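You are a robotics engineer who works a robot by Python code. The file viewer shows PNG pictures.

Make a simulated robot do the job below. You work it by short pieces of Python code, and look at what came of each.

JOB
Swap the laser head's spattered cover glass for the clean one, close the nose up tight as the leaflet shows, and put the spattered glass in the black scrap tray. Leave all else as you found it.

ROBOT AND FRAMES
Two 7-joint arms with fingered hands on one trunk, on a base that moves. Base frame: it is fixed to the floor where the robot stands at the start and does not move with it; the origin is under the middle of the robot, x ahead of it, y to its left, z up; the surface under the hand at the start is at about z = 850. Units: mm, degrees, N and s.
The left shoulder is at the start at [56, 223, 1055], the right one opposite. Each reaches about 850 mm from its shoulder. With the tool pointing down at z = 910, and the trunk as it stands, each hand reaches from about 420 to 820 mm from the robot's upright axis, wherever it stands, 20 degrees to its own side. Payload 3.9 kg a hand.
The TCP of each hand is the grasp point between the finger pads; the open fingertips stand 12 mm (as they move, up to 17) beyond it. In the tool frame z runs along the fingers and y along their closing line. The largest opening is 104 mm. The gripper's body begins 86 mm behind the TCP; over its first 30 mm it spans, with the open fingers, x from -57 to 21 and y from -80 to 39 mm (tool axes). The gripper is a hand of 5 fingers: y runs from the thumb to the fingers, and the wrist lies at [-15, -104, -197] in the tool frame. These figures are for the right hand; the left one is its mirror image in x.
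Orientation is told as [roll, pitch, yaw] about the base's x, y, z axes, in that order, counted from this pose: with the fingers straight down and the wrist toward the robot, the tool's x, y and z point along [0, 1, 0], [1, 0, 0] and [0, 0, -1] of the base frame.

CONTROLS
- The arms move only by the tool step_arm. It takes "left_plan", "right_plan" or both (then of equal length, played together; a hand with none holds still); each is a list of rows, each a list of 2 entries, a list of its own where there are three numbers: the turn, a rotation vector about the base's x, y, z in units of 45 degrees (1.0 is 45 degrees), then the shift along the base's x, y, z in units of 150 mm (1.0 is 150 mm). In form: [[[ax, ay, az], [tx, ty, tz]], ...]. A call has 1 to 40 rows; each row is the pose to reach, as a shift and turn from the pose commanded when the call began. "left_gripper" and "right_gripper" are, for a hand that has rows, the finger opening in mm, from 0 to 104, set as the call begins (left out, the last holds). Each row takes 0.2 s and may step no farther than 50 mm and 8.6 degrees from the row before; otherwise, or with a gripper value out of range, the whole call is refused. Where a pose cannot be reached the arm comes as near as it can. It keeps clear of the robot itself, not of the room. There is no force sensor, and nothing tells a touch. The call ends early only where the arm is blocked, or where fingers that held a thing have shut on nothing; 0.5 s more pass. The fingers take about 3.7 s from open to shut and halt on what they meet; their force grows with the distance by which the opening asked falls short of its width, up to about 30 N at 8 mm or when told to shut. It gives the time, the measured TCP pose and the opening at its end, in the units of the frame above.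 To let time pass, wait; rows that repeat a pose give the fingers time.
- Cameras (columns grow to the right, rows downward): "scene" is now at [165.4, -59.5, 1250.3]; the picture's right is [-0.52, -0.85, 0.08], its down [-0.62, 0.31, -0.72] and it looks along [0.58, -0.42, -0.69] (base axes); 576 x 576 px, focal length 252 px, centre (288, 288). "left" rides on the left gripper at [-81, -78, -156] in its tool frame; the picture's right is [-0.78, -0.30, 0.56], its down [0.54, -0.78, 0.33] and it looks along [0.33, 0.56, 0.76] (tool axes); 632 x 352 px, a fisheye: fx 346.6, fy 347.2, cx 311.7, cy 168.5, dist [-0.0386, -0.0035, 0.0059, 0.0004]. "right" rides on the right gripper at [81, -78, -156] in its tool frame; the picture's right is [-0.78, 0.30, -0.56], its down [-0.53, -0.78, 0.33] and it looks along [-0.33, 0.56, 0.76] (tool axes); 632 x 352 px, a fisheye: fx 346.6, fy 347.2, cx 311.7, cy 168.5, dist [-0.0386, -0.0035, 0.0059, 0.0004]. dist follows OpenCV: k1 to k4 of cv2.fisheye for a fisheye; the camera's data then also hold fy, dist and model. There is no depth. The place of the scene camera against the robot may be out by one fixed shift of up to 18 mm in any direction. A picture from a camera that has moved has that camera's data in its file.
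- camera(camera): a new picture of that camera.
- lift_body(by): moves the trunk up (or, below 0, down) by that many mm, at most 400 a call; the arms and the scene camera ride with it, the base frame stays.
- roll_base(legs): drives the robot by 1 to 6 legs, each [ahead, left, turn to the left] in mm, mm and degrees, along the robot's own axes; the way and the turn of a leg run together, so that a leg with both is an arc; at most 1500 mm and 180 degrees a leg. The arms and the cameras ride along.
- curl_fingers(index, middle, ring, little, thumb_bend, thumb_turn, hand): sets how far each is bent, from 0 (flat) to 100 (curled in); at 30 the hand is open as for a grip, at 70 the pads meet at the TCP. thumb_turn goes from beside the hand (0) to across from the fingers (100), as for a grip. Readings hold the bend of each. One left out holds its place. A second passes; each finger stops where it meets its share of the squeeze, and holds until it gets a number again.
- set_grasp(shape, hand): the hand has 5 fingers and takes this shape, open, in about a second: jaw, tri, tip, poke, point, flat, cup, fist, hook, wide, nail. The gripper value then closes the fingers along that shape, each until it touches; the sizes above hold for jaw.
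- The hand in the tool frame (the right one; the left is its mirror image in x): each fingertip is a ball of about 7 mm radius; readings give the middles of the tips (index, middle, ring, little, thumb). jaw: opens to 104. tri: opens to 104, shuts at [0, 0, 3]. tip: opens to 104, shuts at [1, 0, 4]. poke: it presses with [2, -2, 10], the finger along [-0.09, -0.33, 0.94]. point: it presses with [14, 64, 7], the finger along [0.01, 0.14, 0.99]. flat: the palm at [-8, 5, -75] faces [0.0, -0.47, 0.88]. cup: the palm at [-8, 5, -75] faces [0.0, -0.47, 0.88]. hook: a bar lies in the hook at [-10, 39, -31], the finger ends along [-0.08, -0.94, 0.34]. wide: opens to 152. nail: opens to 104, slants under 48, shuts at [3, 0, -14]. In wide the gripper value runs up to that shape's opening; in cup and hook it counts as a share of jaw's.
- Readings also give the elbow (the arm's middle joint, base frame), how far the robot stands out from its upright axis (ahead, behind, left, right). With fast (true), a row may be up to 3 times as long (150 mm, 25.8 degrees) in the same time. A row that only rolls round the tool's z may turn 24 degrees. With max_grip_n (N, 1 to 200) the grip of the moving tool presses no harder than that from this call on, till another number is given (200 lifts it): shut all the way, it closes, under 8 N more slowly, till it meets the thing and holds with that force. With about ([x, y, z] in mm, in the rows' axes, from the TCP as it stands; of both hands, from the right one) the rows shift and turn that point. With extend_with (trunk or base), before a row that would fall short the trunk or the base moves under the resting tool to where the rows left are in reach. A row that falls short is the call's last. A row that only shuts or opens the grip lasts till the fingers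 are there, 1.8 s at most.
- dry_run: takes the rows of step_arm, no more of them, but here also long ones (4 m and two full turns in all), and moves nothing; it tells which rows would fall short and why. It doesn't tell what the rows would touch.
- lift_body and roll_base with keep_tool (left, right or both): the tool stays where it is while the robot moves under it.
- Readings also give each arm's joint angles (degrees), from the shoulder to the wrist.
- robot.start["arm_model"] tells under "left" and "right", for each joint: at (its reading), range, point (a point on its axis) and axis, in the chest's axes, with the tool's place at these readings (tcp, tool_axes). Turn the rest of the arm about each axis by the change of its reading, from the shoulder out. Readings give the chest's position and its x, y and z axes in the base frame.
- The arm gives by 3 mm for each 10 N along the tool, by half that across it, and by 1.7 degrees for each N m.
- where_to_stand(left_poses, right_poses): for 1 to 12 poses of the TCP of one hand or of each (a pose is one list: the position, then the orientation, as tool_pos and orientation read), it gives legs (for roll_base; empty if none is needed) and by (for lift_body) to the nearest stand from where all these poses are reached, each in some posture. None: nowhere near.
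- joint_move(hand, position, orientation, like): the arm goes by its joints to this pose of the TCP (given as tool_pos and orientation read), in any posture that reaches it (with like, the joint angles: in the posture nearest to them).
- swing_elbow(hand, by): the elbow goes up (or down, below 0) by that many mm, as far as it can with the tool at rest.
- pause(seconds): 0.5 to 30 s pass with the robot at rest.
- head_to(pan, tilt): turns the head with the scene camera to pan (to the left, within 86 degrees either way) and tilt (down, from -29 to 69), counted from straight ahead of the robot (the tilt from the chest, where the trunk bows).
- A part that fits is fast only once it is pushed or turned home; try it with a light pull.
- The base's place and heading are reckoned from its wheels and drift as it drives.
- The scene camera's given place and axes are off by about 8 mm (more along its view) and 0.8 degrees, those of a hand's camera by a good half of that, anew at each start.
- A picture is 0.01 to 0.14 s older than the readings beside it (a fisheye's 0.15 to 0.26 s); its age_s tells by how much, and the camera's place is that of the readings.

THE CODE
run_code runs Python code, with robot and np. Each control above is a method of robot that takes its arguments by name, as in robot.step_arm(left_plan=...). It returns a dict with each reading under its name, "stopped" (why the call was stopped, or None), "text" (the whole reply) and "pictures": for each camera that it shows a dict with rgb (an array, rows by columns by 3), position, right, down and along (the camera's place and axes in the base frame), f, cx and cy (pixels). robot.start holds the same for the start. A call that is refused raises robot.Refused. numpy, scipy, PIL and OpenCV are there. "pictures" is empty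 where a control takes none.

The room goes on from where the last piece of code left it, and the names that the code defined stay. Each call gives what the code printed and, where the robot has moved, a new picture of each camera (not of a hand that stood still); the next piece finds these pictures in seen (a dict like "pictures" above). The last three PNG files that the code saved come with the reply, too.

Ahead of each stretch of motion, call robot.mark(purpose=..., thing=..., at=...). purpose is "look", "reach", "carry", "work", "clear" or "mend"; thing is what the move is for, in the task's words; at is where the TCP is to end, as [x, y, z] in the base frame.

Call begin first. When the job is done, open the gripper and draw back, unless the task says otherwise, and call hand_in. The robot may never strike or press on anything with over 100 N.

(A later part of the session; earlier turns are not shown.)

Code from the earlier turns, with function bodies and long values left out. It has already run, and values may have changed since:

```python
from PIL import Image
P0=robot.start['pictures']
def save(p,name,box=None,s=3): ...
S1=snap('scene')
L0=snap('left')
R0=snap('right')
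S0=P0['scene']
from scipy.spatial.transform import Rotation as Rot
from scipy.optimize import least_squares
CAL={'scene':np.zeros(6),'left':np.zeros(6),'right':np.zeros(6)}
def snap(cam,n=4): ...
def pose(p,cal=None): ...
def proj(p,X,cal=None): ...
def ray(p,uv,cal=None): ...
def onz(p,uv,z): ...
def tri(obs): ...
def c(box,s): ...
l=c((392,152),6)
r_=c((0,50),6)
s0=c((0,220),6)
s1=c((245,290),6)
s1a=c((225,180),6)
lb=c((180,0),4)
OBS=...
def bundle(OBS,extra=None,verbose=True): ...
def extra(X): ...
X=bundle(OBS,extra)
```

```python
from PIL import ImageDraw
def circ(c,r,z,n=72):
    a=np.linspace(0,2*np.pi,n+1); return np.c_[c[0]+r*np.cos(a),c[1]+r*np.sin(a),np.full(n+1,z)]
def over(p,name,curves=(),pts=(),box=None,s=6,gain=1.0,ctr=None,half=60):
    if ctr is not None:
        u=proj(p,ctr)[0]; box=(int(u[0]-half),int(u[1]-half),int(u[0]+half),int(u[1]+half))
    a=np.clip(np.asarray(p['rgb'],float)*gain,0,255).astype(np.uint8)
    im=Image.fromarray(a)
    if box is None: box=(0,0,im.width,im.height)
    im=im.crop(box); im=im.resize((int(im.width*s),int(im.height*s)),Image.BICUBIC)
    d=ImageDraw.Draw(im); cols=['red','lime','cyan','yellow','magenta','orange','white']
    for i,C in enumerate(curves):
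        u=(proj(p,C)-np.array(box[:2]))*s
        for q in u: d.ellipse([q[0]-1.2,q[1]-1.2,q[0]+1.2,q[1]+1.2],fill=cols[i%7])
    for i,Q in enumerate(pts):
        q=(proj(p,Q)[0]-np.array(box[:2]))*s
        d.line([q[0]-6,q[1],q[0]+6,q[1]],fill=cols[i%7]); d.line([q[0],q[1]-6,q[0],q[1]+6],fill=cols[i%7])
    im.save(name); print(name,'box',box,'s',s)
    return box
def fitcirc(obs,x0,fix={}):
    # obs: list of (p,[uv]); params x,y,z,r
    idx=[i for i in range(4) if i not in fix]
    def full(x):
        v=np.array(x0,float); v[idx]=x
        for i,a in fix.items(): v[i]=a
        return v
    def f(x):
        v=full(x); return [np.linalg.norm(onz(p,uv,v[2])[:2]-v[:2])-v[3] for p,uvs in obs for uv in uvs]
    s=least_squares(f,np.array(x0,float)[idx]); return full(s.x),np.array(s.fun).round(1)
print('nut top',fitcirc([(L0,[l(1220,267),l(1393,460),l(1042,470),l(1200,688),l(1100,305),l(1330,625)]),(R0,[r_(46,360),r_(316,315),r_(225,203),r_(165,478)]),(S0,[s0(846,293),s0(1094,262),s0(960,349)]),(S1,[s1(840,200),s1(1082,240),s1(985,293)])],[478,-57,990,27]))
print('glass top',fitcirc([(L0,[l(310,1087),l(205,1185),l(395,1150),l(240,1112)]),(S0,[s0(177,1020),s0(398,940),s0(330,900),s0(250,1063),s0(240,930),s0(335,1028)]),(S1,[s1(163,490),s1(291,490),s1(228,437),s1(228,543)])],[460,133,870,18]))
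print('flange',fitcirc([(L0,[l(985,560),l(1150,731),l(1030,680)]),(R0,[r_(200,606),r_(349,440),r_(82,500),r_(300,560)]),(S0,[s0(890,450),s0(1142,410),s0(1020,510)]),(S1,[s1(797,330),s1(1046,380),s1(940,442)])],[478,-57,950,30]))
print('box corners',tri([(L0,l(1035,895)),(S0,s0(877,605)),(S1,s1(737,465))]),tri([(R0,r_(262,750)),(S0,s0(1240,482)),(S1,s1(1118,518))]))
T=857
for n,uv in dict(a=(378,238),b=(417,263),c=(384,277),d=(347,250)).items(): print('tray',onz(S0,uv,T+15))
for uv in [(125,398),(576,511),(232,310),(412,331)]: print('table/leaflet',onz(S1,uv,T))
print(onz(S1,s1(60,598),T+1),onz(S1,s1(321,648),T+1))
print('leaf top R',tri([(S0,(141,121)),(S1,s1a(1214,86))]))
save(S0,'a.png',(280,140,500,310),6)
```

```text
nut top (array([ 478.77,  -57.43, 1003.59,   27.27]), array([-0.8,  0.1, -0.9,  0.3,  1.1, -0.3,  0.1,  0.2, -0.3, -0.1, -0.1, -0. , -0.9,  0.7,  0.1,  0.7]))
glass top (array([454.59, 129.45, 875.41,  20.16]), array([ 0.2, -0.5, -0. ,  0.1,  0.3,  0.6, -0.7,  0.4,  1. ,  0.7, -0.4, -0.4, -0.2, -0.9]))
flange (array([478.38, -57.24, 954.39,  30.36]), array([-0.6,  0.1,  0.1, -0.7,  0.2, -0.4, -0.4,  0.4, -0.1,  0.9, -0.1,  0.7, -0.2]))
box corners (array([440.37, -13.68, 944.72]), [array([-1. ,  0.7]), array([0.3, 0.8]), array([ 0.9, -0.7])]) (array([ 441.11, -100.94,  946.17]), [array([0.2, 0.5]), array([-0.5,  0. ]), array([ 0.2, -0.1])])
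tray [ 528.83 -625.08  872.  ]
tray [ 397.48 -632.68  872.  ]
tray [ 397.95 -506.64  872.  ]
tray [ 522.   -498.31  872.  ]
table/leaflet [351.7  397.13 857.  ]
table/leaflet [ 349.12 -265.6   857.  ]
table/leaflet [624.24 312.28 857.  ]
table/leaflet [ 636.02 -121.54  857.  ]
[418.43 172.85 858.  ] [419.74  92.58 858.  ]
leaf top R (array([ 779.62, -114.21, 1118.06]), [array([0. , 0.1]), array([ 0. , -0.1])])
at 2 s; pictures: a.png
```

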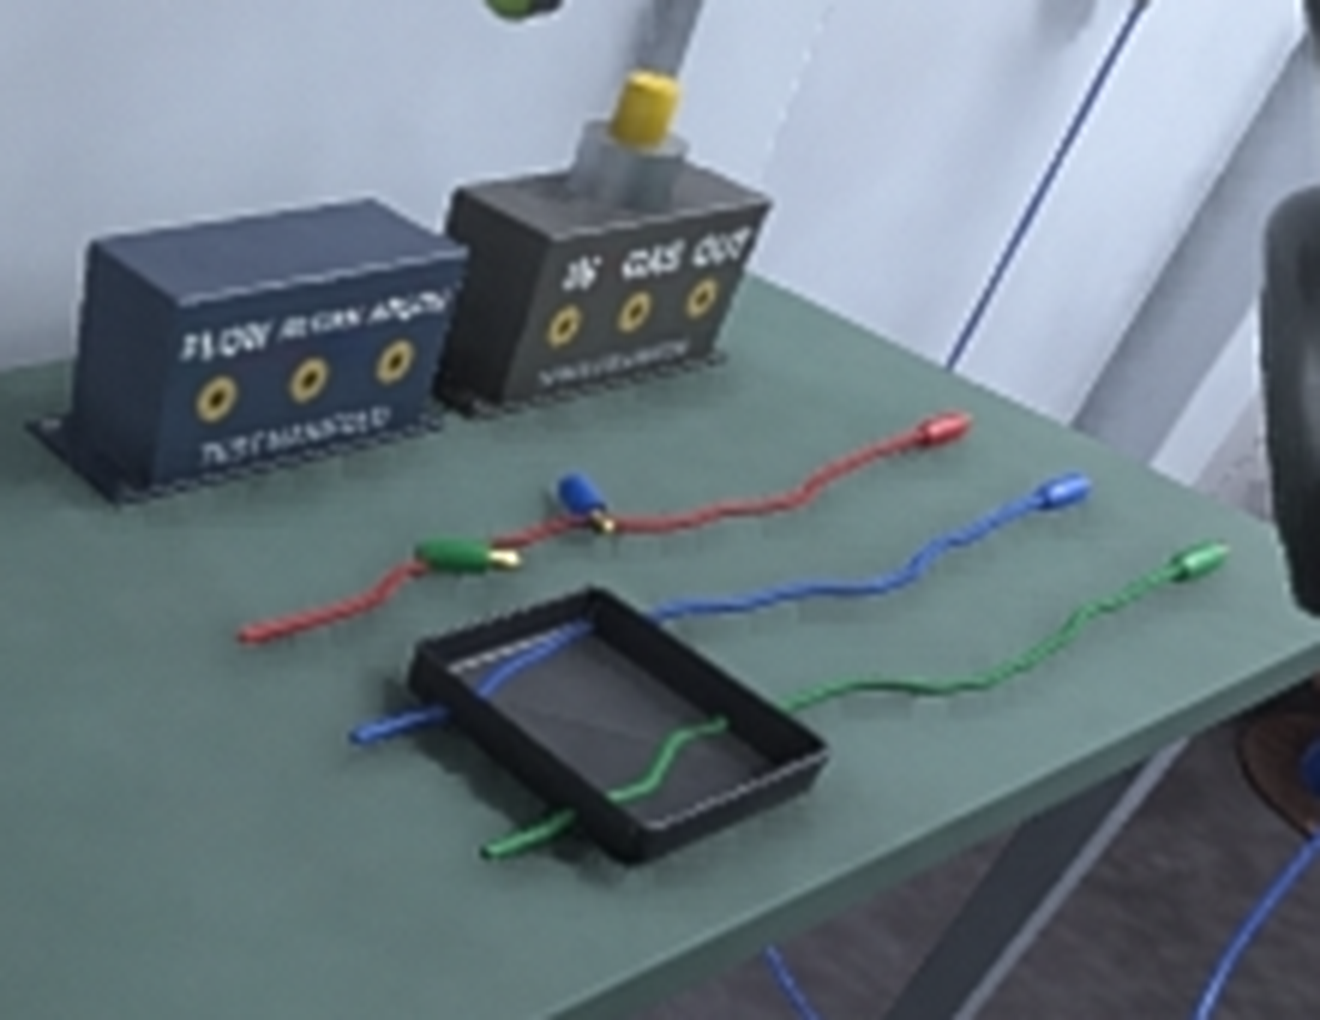

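```python
B=np.array([[0,1,0],[1,0,0],[0,0,-1.]]).T
def Rm(o): return Rot.from_euler('xyz',o,degrees=True)
CMD={'left':(np.array(robot.start['left_tool_pos'],float),Rm([0,0,0])),'right':(np.array(robot.start['right_tool_pos'],float),Rm([0,0,0]))}
def row(hand,p,R):
    p0,R0=CMD[hand]
    return [(np.degrees((R*R0.inv()).as_rotvec())/45).tolist(),((np.array(p)-p0)/150).tolist()]
H=np.array([478.3,-57.3])
for hand in ['left','right']:
    for sgn in [1,-1]:
        rows=[row(hand,[*H,1080],Rm([0,0,0])),row(hand,[*H,990],Rm([0,0,0]))]+[row(hand,[*H,990],Rm([0,0,sgn*a])) for a in range(10,180,10)]
        d=robot.dry_run(**{hand+'_plan':rows})
        print(hand,sgn,d['text'],'\n')
print(d.keys())
```

```text
left 1 left hand would fall short: row 12, 13, 14, 15, 16, 17, 18, 19 (row 12: the arm would meet the robot's body; short by 0.0 mm and 12.0 degrees; no clear posture reaches the last pose from here; it does with the base 100.0 mm ahead and 0.0 to the left; it does with the tool turned by [-3.0, -15.0, 0.0] degrees about the base axes; with extend_with the robot looks for a place from which the rows are in reach)
left fingertips at the last pose, as now bent (base frame): [[422.0, -40.0, 988.0], [418.0, -57.0, 987.0], [414.0, -73.0, 991.0], [414.0, -89.0, 1010.0], [536.0, -66.0, 989.0]] 

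left -1 every row is in reach
left fingertips at the last pose, as now bent (base frame): [[420.0, -60.0, 988.0], [422.0, -77.0, 987.0], [424.0, -94.0, 991.0], [429.0, -108.0, 1010.0], [536.0, -46.0, 989.0]] 

right 1 right hand would fall short: row 9, 10, 11, 12, 13, 14, 15, 16, 17, 18, 19 (row 9: joint 7 at its end (1 is at the shoulder); short by 0.0 mm and 8.0 degrees; another posture of the arm reaches the last pose; with extend_with the robot looks for a place from which the rows are in reach)
right fingertips at the last pose, as now bent (base frame): [[419.0, -52.0, 987.0], [421.0, -35.0, 986.0], [424.0, -19.0, 990.0], [428.0, -4.0, 1009.0], [535.0, -67.0, 988.0]] 

right -1 right hand would fall short: row 13, 14, 15, 16, 17, 18, 19 (row 13: the arm would meet the other arm; short by 0.0 mm and 12.0 degrees; another posture of the arm reaches the last pose; with extend_with the robot looks for a place from which the rows are in reach)
right fingertips at the last pose, as now bent (base frame): [[421.0, -73.0, 987.0], [417.0, -56.0, 986.0], [414.0, -39.0, 990.0], [413.0, -24.0, 1009.0], [535.0, -46.0, 988.0]] 

dict_keys(['stopped', 'text', 'right hand would fall short', 'right fingertips at the last pose, as now bent (base frame)', 'pictures'])
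at 2 s; pictures: scene
```

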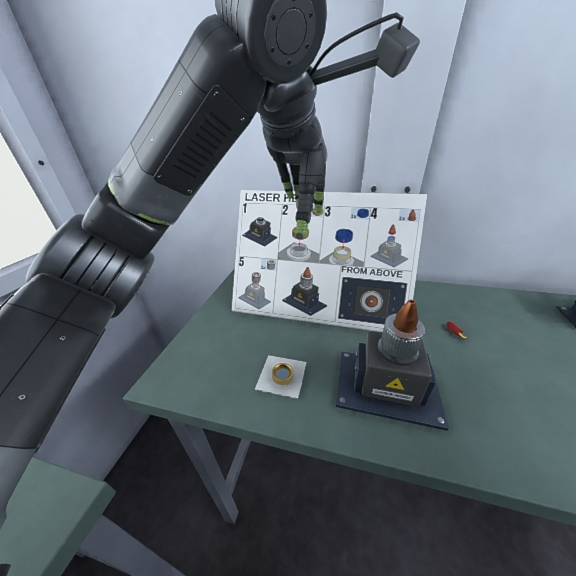

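```python
from scipy.spatial.transform import Slerp
LOG=[]
def path(hand,wps,v=30,w=6.5,blend=0,nmin=2):
    """wps: list of (pos, yaw or [r,p,y]); eased path, rounded corners"""
    p0,R0=CMD[hand]
    Q=[np.r_[p0,EUL[hand]]]+[np.r_[p,([0,0,o] if np.isscalar(o) else o)] for p,o in wps]
    Q=np.array(Q,float)
    seg=[max(np.linalg.norm(b[:3]-a[:3])/v,np.linalg.norm(b[3:]-a[3:])/w,1e-6) for a,b in zip(Q[:-1],Q[1:])]
    t=np.r_[0,np.cumsum(seg)]; Tt=t[-1]
    def q(s): return np.array([np.interp(s,t,Q[:,i]) for i in range(6)])
    def qs(s):
        h=min(blend/v,s,Tt-s)
        return q(s) if h<=0 else np.mean([q(u) for u in np.linspace(s-h,s+h,11)],0)
    n=max(nmin,int(np.ceil(Tt+2)))
    sp=np.minimum(1,np.minimum(np.arange(1,n+1),np.arange(n,0,-1))/3.0); s=np.cumsum(sp)/sp.sum()*Tt
    return [qs(min(u,Tt)) for u in s]
EUL={'left':np.zeros(3),'right':np.zeros(3)}
def rows_of(hand,qs): return [row(hand,q[:3],Rm(q[3:])) for q in qs]
def show(r,hand):
    print(hand,'t',r['t'],'stopped',r['stopped'],'pos',r[hand+'_tool_pos'],'ori',r[hand+'_orientation'],'cmd',CMD[hand][0],EUL[hand],'gap',r[hand+'_finger_gap'])
    print('   tips',r[hand+'_fingertips'],'bend',r[hand+'_bend']); print('   joints',r[hand+'_joint angles'],'elbow',r[hand+'_elbow'],'chest',r['chest position'],'base',r['robot x, y, heading'])
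def run(left=None,right=None,lg=None,rg=None,check=True,**kw):
    a={}
    if left is not None and right is not None:
        n=max(len(left),len(right)); left=list(left)+[left[-1]]*(n-len(left)); right=list(right)+[right[-1]]*(n-len(right))
    if left is not None: a['left_plan']=rows_of('left',left)
    if right is not None: a['right_plan']=rows_of('right',right)
    if check:
        d=robot.dry_run(**a)
        if 'fall short' in d['text']: print(d['text']); raise RuntimeError('dry run')
    if lg is not None: a['left_gripper']=lg
    if rg is not None: a['right_gripper']=rg
    r=robot.step_arm(**a,**kw); LOG.append(r)
    for hand,qs in (('left',left),('right',right)):
        if qs is None: continue
        if r['stopped']:
            CMD[hand]=(np.array(r[hand+'_tool_pos'],float),Rm(r[hand+'_orientation'])); EUL[hand]=np.array(r[hand+'_orientation'],float)
        else:
            CMD[hand]=(np.array(qs[-1][:3]),Rm(qs[-1][3:])); EUL[hand]=np.array(qs[-1][3:])
        show(r,hand)
    if r['stopped']: print(r['text'])
    return r
def hold(hand,n=1): return [np.r_[CMD[hand][0],EUL[hand]]]*n
full=path('left',[([*H,1095],-160),([*H,990],-160)],v=45,w=8.4)
print(len(full),robot.dry_run(left_plan=rows_of('left',full))['text'])
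robot.mark(purpose="reach",thing="nose nut of the laser head",at=[*H,990])
r=robot.set_grasp(shape='tri',hand='left'); show(r,'left')
r=run(left=path('left',[([510,15,1110],-80)],w=7.5),lg=82)
print(r['pictures'].keys())
L1=snap('left'); S2=snap('scene')
over(L1,'a.png',pts=list(X.values()),s=2.5)
```

```text
24 left hand would fall short: row 20, 21 (row 20: joint 5, 6 at its end (1 is at the shoulder); short by 6.0 mm and 6.0 degrees; another posture of the arm reaches the last pose; with extend_with the robot looks for a place from which the rows are in reach)
left fingertips at the last pose, as now bent (base frame): [[422.0, -70.0, 988.0], [426.0, -87.0, 987.0], [431.0, -103.0, 991.0], [439.0, -116.0, 1010.0], [534.0, -36.0, 989.0]]
left t 2.4 stopped None pos [547.5, 93.8, 1128.6] ori [0.0, 0.2, 0.1] cmd [ 547.4   93.8 1128.6] [0. 0. 0.] gap 102.2
   tips [[-8.8, 57.5, 3.1], [9.4, 58.6, 4.0], [26.3, -7.8, -48.6], [37.0, -9.9, -55.7], [0.3, -58.2, 1.7]] bend [31.0, 30.0, 91.0, 92.0, 30.0, 97.0]
   joints [108.6, 19.1, -50.1, 86.8, 59.2, -115.3, 51.3] elbow [366.5, 315.4, 1119.8] chest [18.6, -1.5, 1062.3] base [0.8, 2.2, -0.1]
left t 6.1 stopped None pos [509.1, 16.2, 1111.2] ori [0.3, 0.2, -79.8] cmd [ 510.   15. 1110.] [  0.   0. -80.] gap 81.9
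   tips [[-8.7, 48.1, 3.1], [8.7, 49.1, 3.9], [25.2, -7.3, -54.5], [37.5, -7.4, -62.4], [0.2, -49.2, 3.3]] bend [38.0, 38.0, 95.0, 96.0, 39.0, 98.0]
   joints [104.9, 15.9, -47.1, 75.0, 95.5, -99.1, -15.5] elbow [371.3, 296.6, 1101.1] chest [18.6, -1.6, 1062.5] base [0.8, 2.2, -0.1]
dict_keys([])
a.png box (0, 0, 632, 352) s 2.5
at 6 s; pictures: scene, left, a.png
```

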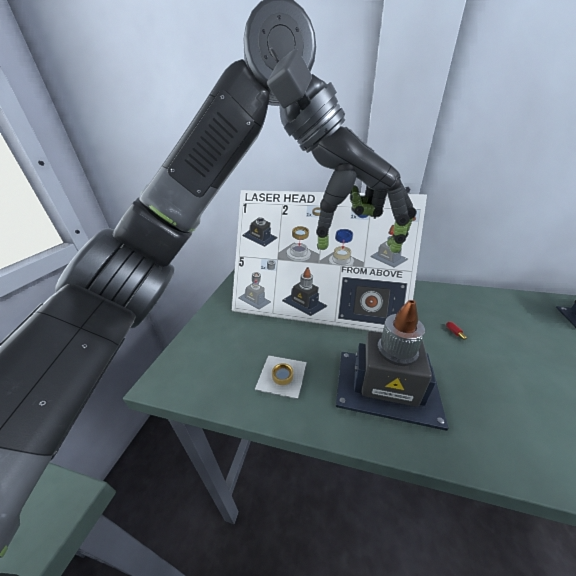

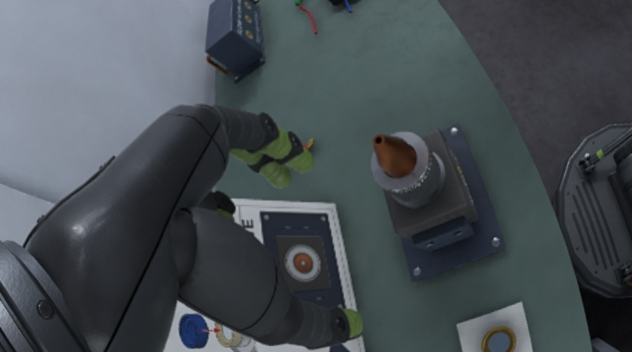

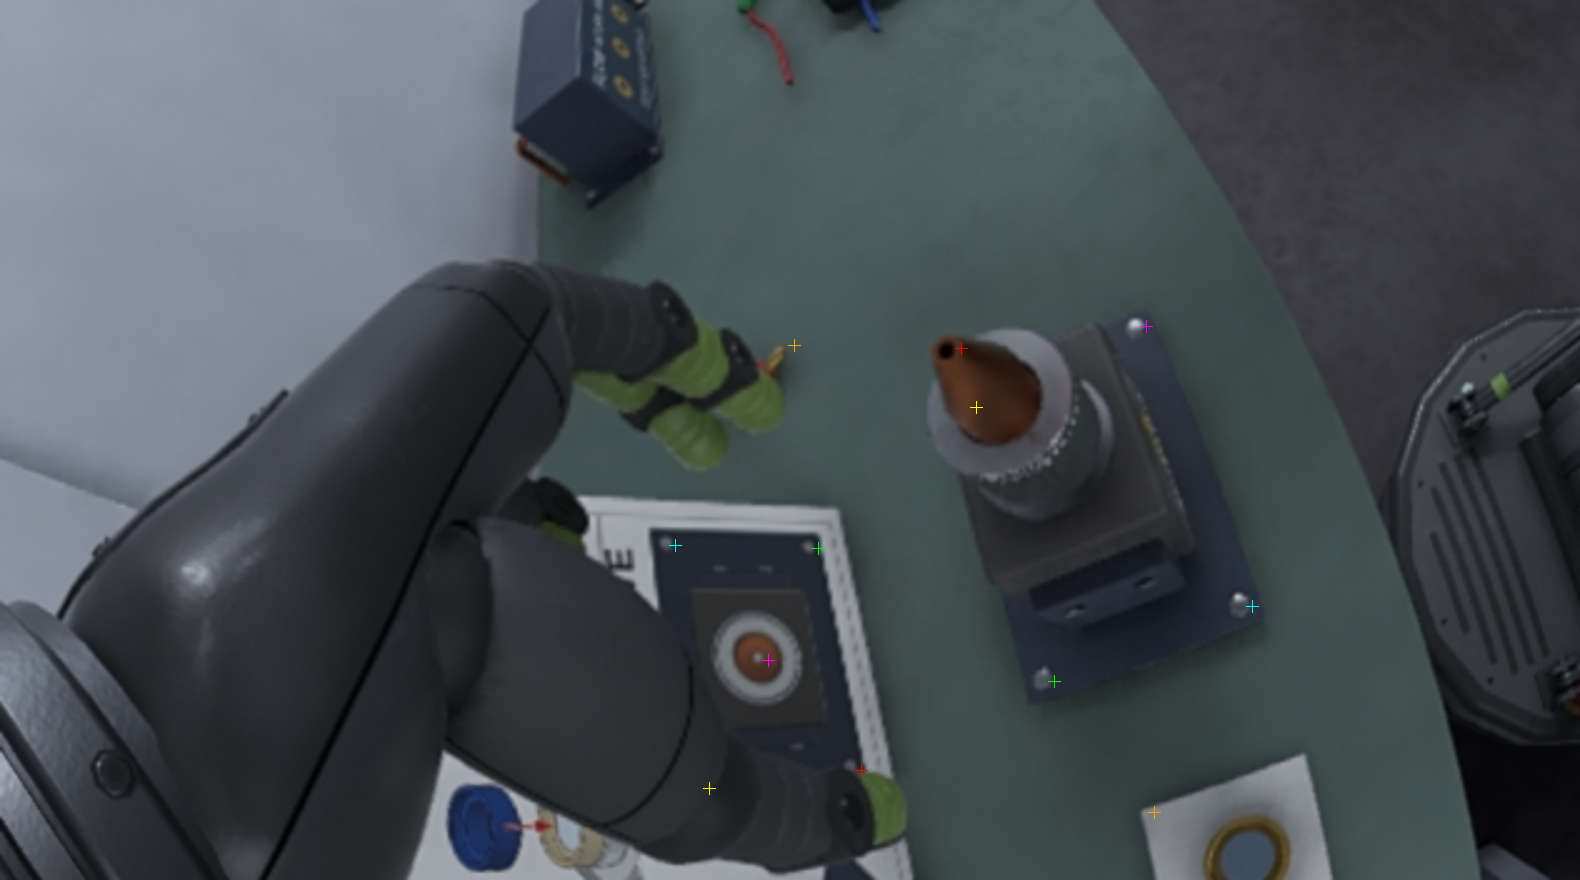

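```python
save(L1,'a.png',(350,112,550,352),6)
save(L1,'b.png',(170,120,370,352),6)
save(S2,'c.png',(270,195,400,275),10)
print({a:b for a,b in L1.items() if a!='rgb'})
```

```text
{'position': array([ 416.6,   78.2, 1265.3]), 'right': array([-0.81,  0.16, -0.56]), 'down': array([ 0.39,  0.86, -0.33]), 'along': array([ 0.43, -0.49, -0.76]), 'f': 346.6, 'cx': 311.7, 'cy': 168.5, 'fy': 347.2, 'dist': array([-0.04, -0.  ,  0.01,  0.  ]), 'model': 'fisheye', 'age_s': 0.189, 'cam': 'left'}
at 6 s; pictures: a.png, b.png, c.png
```

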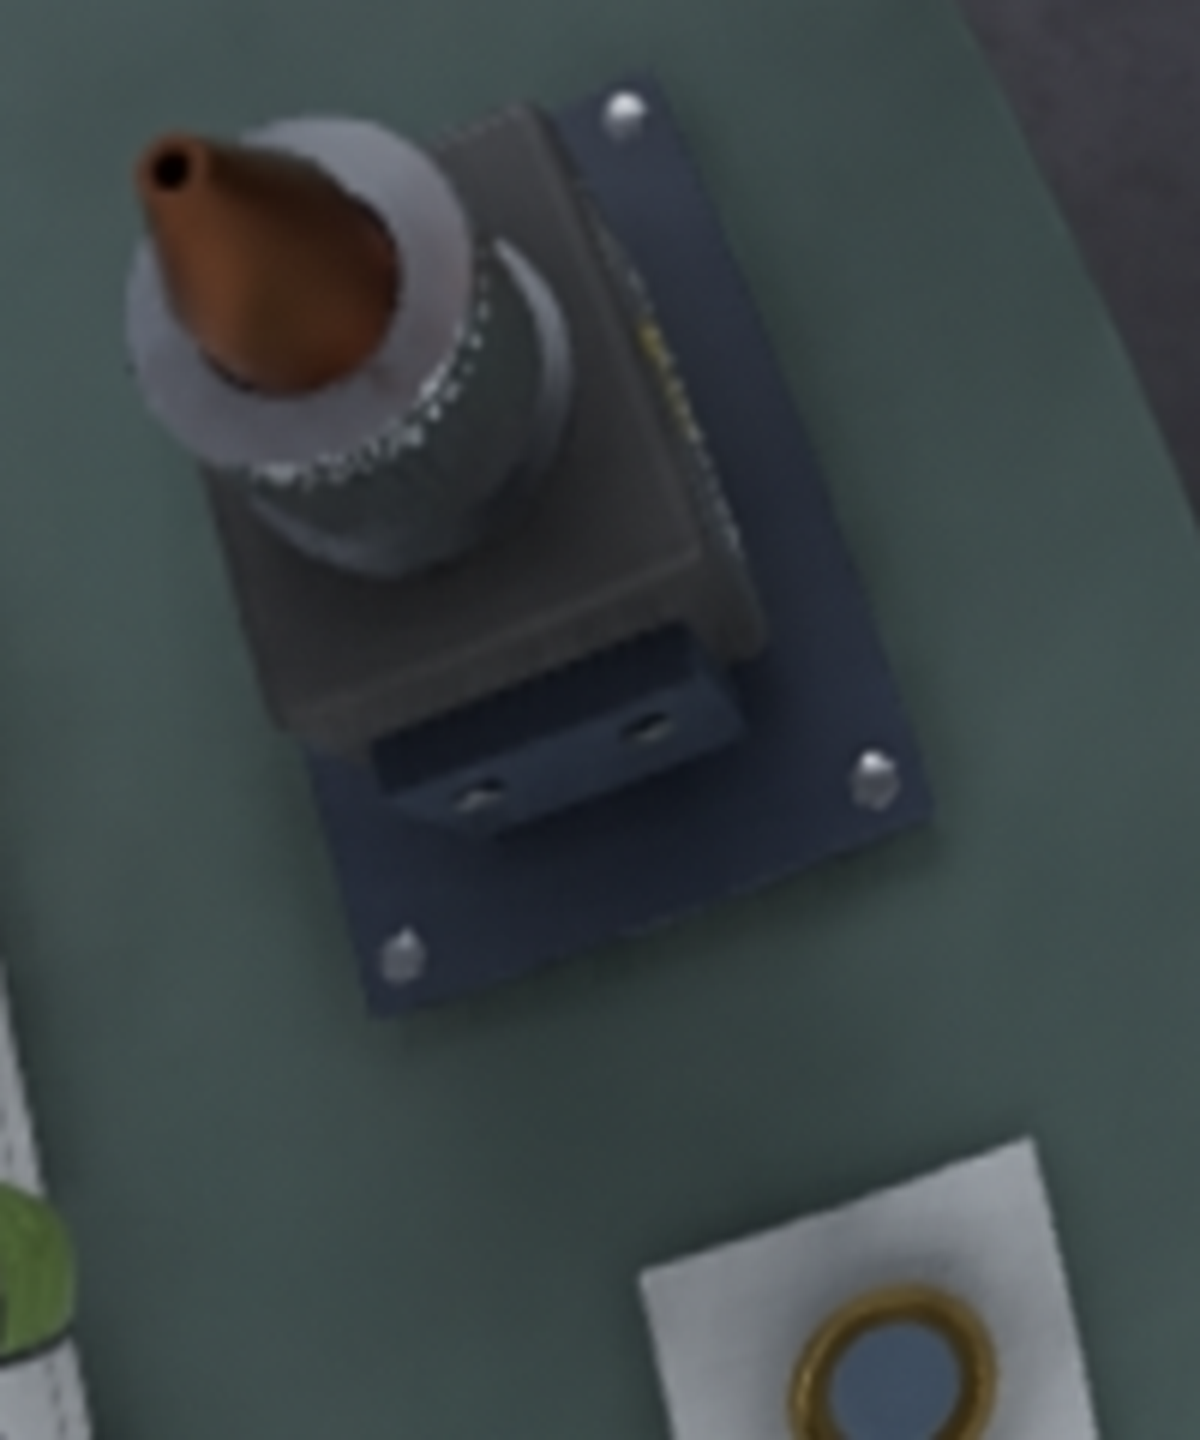

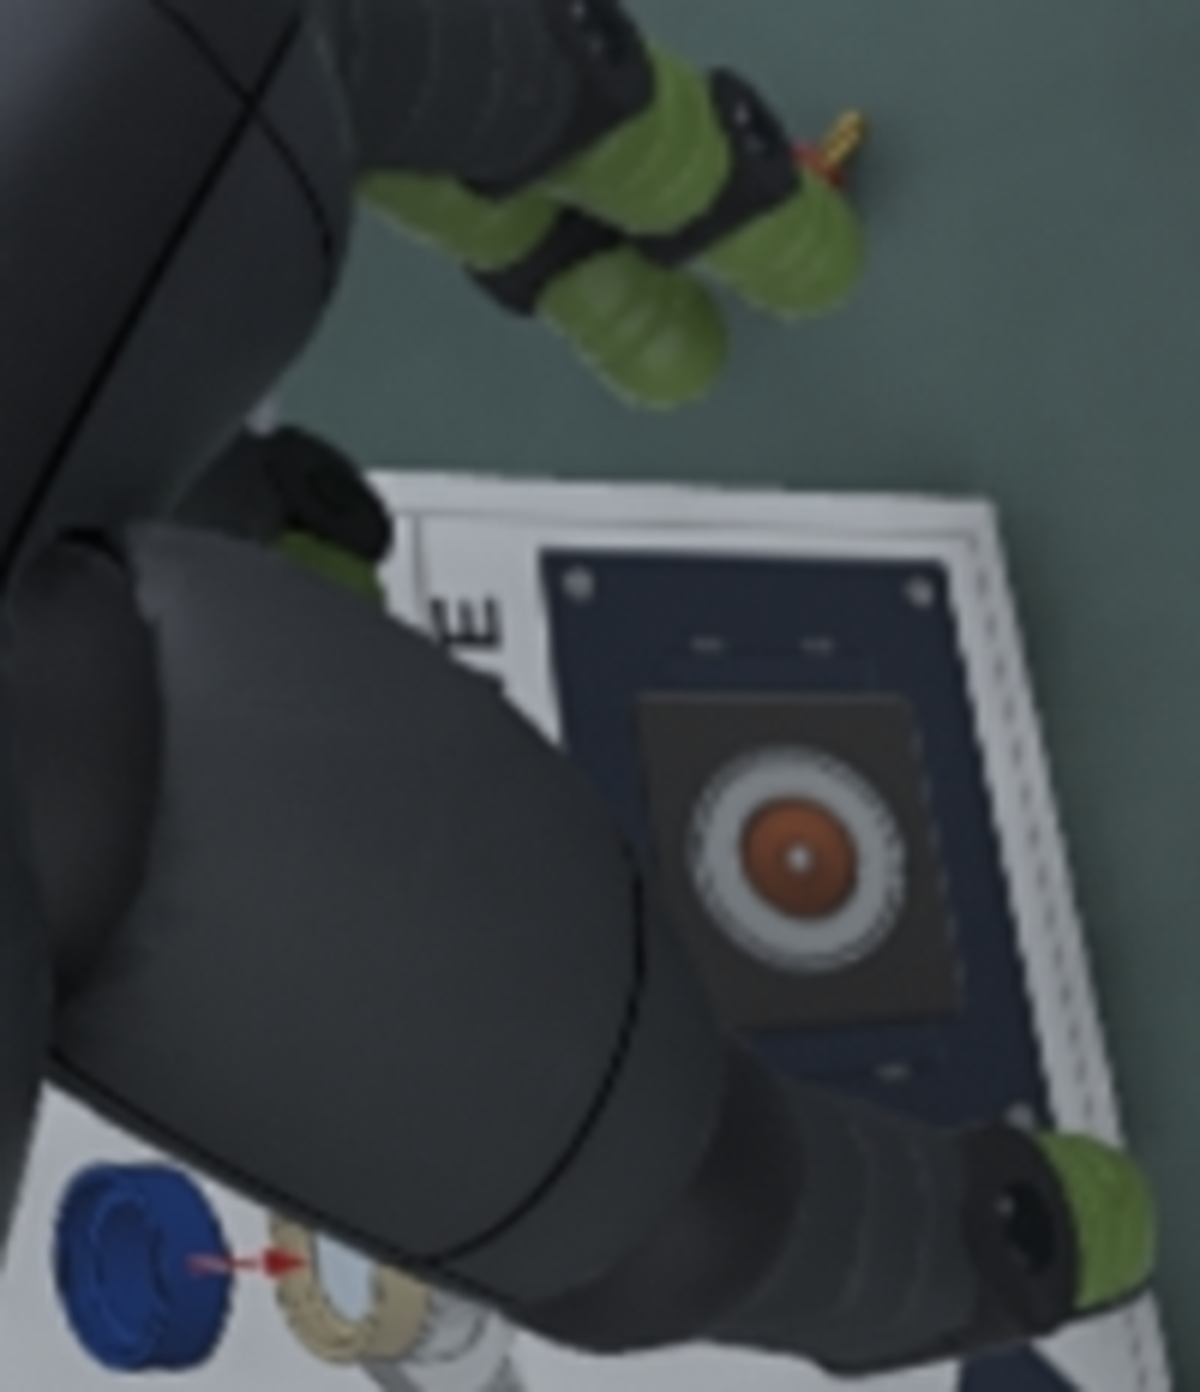

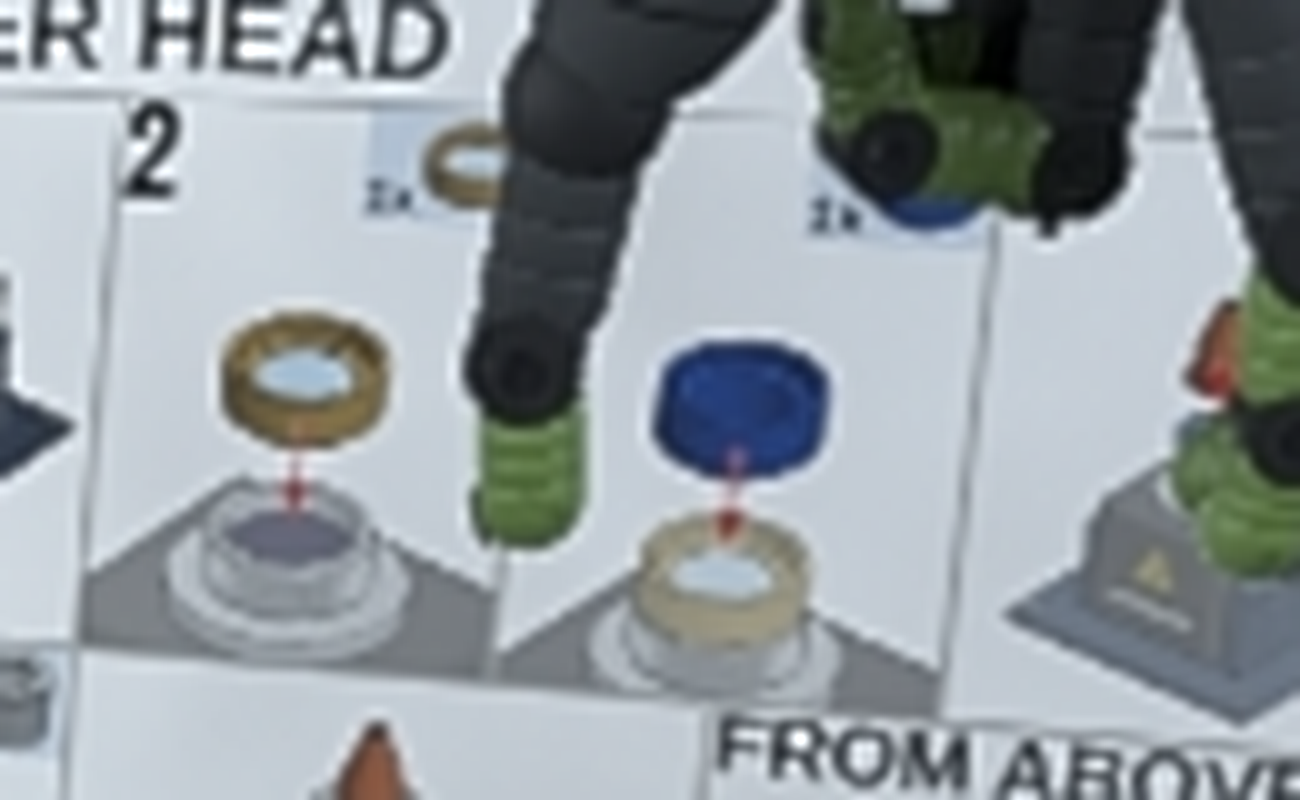

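```python
a=c((350,112),6); b=c((170,120),6)
for k,uv in {'tip':a(171,170),'scrNR':a(624,114),'scrNL':a(875,779),'scrFL':a(403,956),'wFR':a(640,1273),'lfFR':b(578,582),'lfNR':b(919,591),'lfc':b(799,858),'plug':b(857,115)}.items(): OBS[k].append((L1,uv))
OBS['wNR']=[(L1,a(1032,1135)),(S0,s0(520,1063)),(S1,s1(321,648))]
def tool(r,hand):
    return np.array(r[hand+'_tool_pos'],float), Rm(r[hand+'_orientation']).as_matrix()@B
def tips(r,hand):
    p,R=tool(r,hand); return p+np.array(r[hand+'_fingertips'])@R.T
rL1=robot.camera(camera='left'); print(rL1.keys())
rL1=LOG[-1]
tp=tips(rL1,'left')
KN=[(L1,b(800,255),tp[0],2.0),(L1,b(662,343),tp[1],2.0),(L1,b(1072,1222),tp[4],3.0)]
def bundle(OBS,extra=None,verbose=True):
    keys=list(OBS); X0=np.array([tri(OBS[k])[0] for k in keys])
    cams=['scene','left','right']
    sig={'scene':np.array([10,10,14,.8,.8,.8]),'left':np.array([3,3,5,.4,.4,.4]),'right':np.array([3,3,5,.4,.4,.4])}
    def f(x):
        cal={c:x[6*i:6*i+6] for i,c in enumerate(cams)}
        X=x[18:].reshape(-1,3); res=[cal[c]/sig[c] for c in cams]
        for k,Xi in zip(keys,X):
            for p,uv in OBS[k]: res.append((proj(p,Xi,cal)[0]-uv)/(2.0 if p is S0 else 0.6))
        for p,uv,Xk,sg in KN: res.append((proj(p,Xk,cal)[0]-uv)/sg)
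        if extra: res.append(extra(dict(zip(keys,X))))
        return np.concatenate(res)
    s=least_squares(f,np.r_[np.concatenate([CAL[c] for c in cams]),X0.ravel()],loss='soft_l1',f_scale=2)
    for i,c in enumerate(cams): CAL[c]=s.x[6*i:6*i+6]
    X=dict(zip(keys,s.x[18:].reshape(-1,3)))
    cov=np.linalg.inv(s.jac.T@s.jac); sd=np.sqrt(np.diag(cov))
    if verbose:
        print(CAL,s.cost,sd[:18])
        for i,k in enumerate(keys): print(k,X[k],sd[18+3*i:21+3*i],[tuple((proj(p,X[k])[0]-uv).round(1).tolist()) for p,uv in OBS[k]])
        print([tuple((proj(p,Xk)[0]-uv).round(1).tolist()) for p,uv,Xk,sg in KN])
    return X
X=bundle(OBS,extra)
print(np.mean([X[k] for k in ['scrFL','scrFR','scrNL','scrNR']],0))
```

```text
dict_keys(['stopped', 'text', 'taken', 'pictures'])
{'scene': array([ -5.53,  14.33, -10.07,  -0.09,   0.93,   0.35]), 'left': array([-0.57, -2.7 ,  6.74,  0.13,  0.14,  0.81]), 'right': array([ 0.36,  1.58, -5.06, -0.11,  0.04, -0.1 ])} 10.039988805384194 [2.66 2.65 1.4  0.33 0.29 0.14 0.91 0.92 1.43 0.2  0.17 0.2  2.25 2.05 2.51 0.25 0.27 0.3 ]
tip [ 478.8   -61.91 1044.46] [0.76 0.82 1.82] [(-0.1, 0.2), (-0.0, 0.0), (-0.5, 0.4), (-0.1, 0.3), (-0.4, -0.2)]
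scrFL [528.97  12.55 862.13] [0.66 0.66 2.34] [(0.1, -0.1), (-0.1, -0.4), (0.1, 0.2), (0.0, 0.2)]
scrNL [429.06  13.6  862.13] [0.62 0.64 2.34] [(-0.2, 0.0), (0.5, -0.6), (0.4, 0.1), (0.1, 0.2)]
scrFR [ 528.2  -137.72  862.14] [1.13 1.28 2.34] [(-0.3, 0.0), (0.1, 0.3), (-0.3, -0.4)]
scrNR [ 427.63 -137.06  862.11] [1.06 1.13 2.34] [(-0.3, -0.0), (-0.7, -0.8), (0.1, -0.1), (-0.1, -0.2)]
wFR [499.77  88.19 855.69] [0.64 0.57 2.65] [(-0.0, 0.0), (0.6, -0.4), (-0.3, -0.2), (-0.0, -0.2)]
wFL [500.2  168.44 855.69] [0.96 0.93 2.66] [(-0.2, 0.0), (0.7, -0.4), (0.1, 0.2)]
lfNL [632.09  29.1  876.83] [1.87 0.95 3.99] [(-0.0, 0.0), (0.2, -0.2), (0.0, 0.0)]
lfNR [629.48 -91.76 879.35] [1.73 1.24 3.45] [(0.1, 0.0), (0.0, -0.0), (-0.0, 0.1)]
lfFR [670.76 -92.8  947.83] [2.53 1.6  3.68] [(0.2, -0.0), (-0.4, -0.0), (0.2, -0.1), (0.0, 0.3)]
lfFL [672.56  28.97 946.94] [2.45 1.   3.9 ] [(0.1, -0.1), (-0.2, 0.3), (-0.2, -0.1)]
lfc [651.56 -31.89 911.99] [2.08 1.14 3.73] [(0.1, -0.1), (-0.1, 0.2), (-0.0, -0.1), (0.0, 0.1)]
plug [ 628.42 -229.77  861.74] [2.22 2.05 3.86] [(0.2, -0.2), (-1.3, -0.6), (0.4, -0.1)]
wNR [419.69  88.77 856.46] [0.82 0.72 2.86] [(-0.1, -0.1), (-0.3, -1.0), (-0.3, 0.1)]
[(-0.2, -1.3), (1.7, -1.1), (0.8, -0.2)]
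[478.47 -62.16 862.13]
at 6 s; pictures: none, as the robot has not moved
```

```python
H=np.array([478.6,-62.1])
for y0 in [-130,-140,-150,-160]:
    q=path('left',[([*H,1068],y0+10),([*H,987],y0)],v=45,w=8.4)
    q2=[np.r_[H,987,0,0,a] for a in np.arange(y0+10,91,10)]
    print(y0,len(q),robot.dry_run(left_plan=rows_of('left',(q+q2)[:40]))['text'].split('\n')[0])
```

```text
-130 9 every row is in reach
-140 10 every row is in reach
-150 11 every row is in reach
-160 13 every row is in reach
at 6 s; pictures: scene
```

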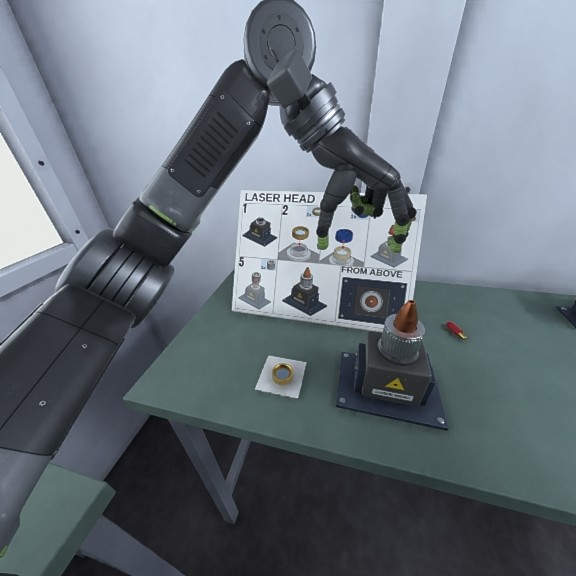

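```python
r=run(left=path('left',[([*H,1066],-140)],w=7))
rL2=r; L2=snap('left'); S3=snap('scene'); R1=snap('right')
over(L2,'a.png',pts=list(X.values()),s=2.5)
save(L2,'b.png',(270,100,520,352),6)
```

```text
left t 8.8 stopped None pos [479.3, -58.8, 1068.1] ori [-0.3, 0.1, -140.0] cmd [ 478.6  -62.1 1066. ] [   0.    0. -140.] gap 81.9
   tips [[-8.7, 48.1, 3.1], [8.7, 49.1, 3.9], [25.2, -7.3, -54.5], [37.5, -7.4, -62.4], [0.2, -49.2, 3.3]] bend [38.0, 38.0, 95.0, 96.0, 39.0, 98.0]
   joints [114.5, -1.6, -71.7, 45.5, 128.1, -108.8, -75.8] elbow [370.1, 196.2, 1149.0] chest [17.6, -1.9, 1062.0] base [0.8, 2.2, -0.1]
a.png box (0, 0, 632, 352) s 2.5
at 9 s; pictures: scene, left, a.png, b.png
```

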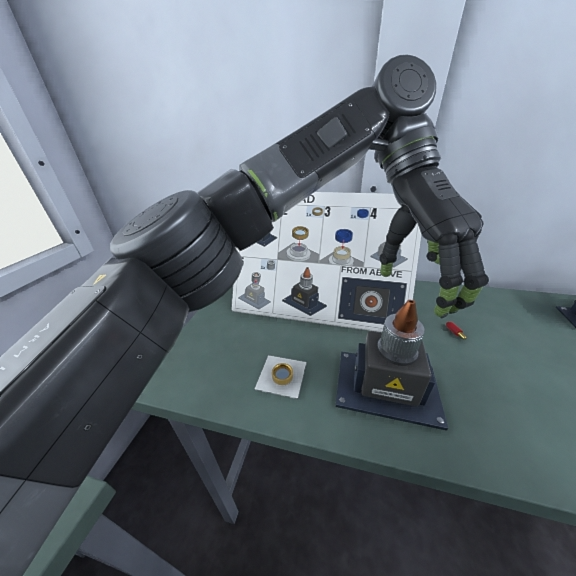

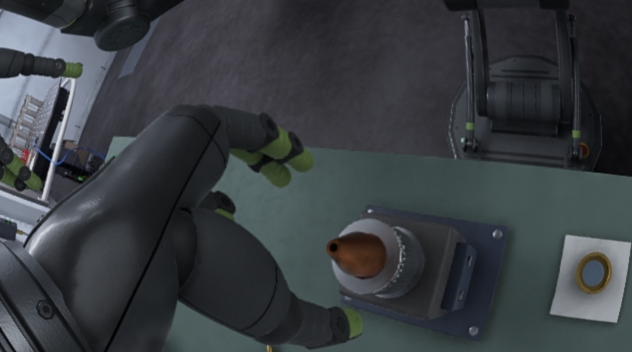

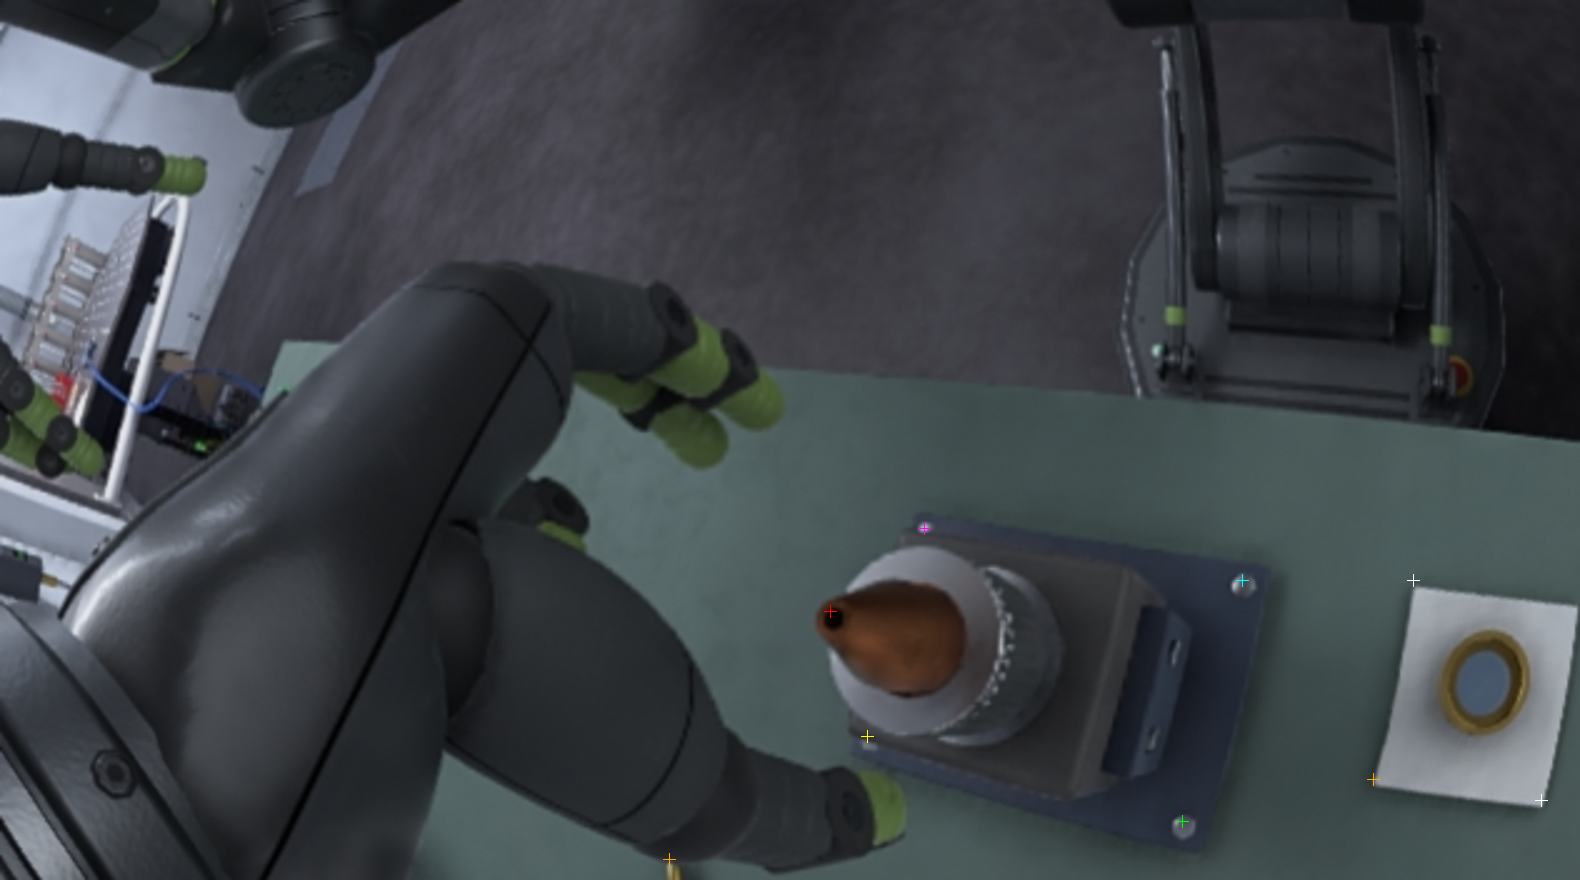

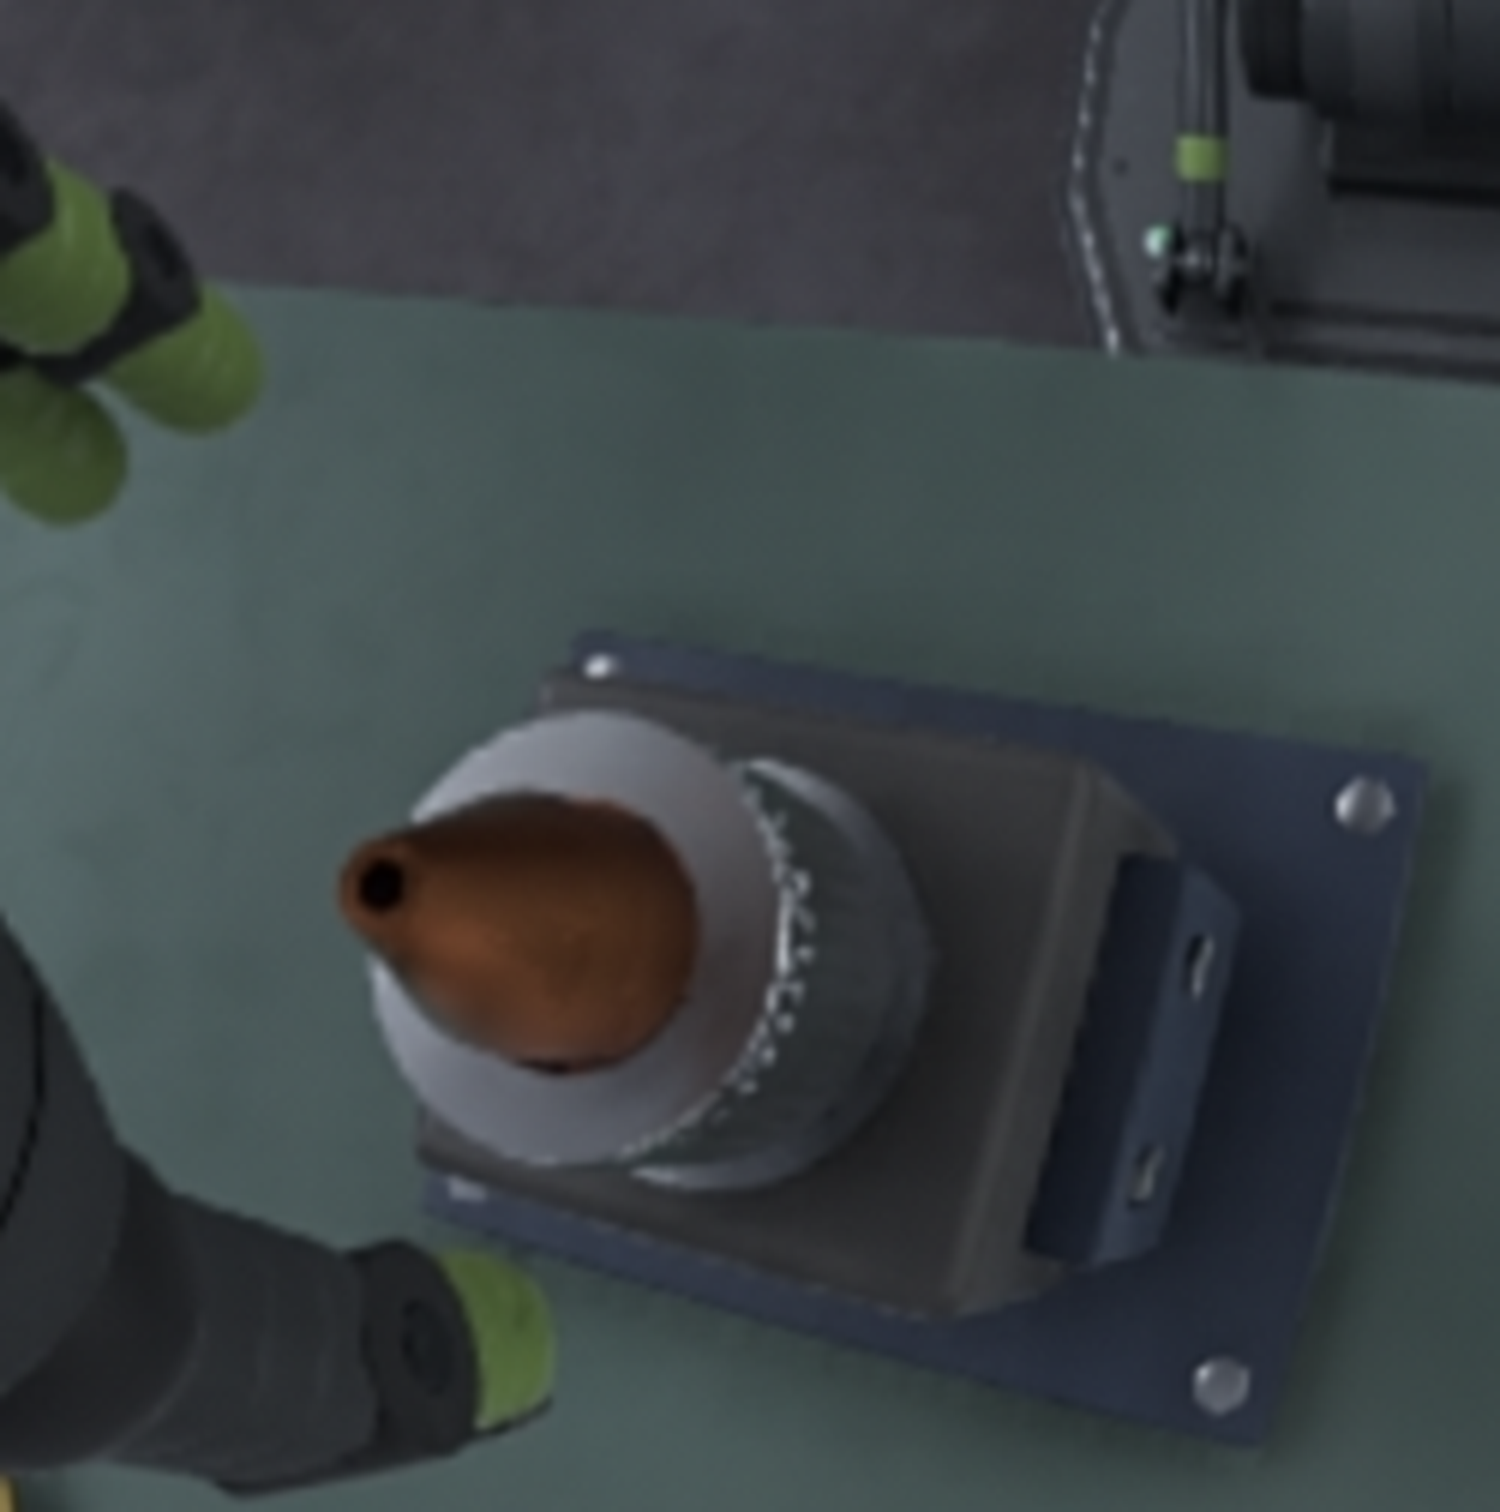

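```python
print(L2['position'],seen['left']['position'],robot.camera(camera='left')['pictures']['left']['position'])
print(robot.camera(camera='left')['text'])
def camtool(p,r,hand):
    t,R=tool(r,hand); Rc=np.array([p['right'],p['down'],p['along']]).T
    return R.T@(p['position']-t), R.T@Rc
for p,r in [(P0['left'],robot.start),(L1,rL1),(L2,rL2)]: print(*camtool(p,r,'left'))
save(L2,'a.png',(500,215,632,345),8)
```

```text
[ 486.1   52.3 1223.6] [ 486.1   52.3 1223.6] [ 486.1   52.3 1223.6]
taken
[ -80.44  -76.71 -155.33] [[-0.77  0.54  0.34]
 [-0.3  -0.78  0.56]
 [ 0.56  0.33  0.76]]
[ -79.25  -77.94 -154.25] [[-0.78  0.54  0.33]
 [-0.3  -0.78  0.56]
 [ 0.55  0.33  0.76]]
[ -81.55  -76.89 -154.94] [[-0.78  0.53  0.34]
 [-0.29 -0.78  0.55]
 [ 0.56  0.33  0.76]]
at 9 s; pictures: a.png
```

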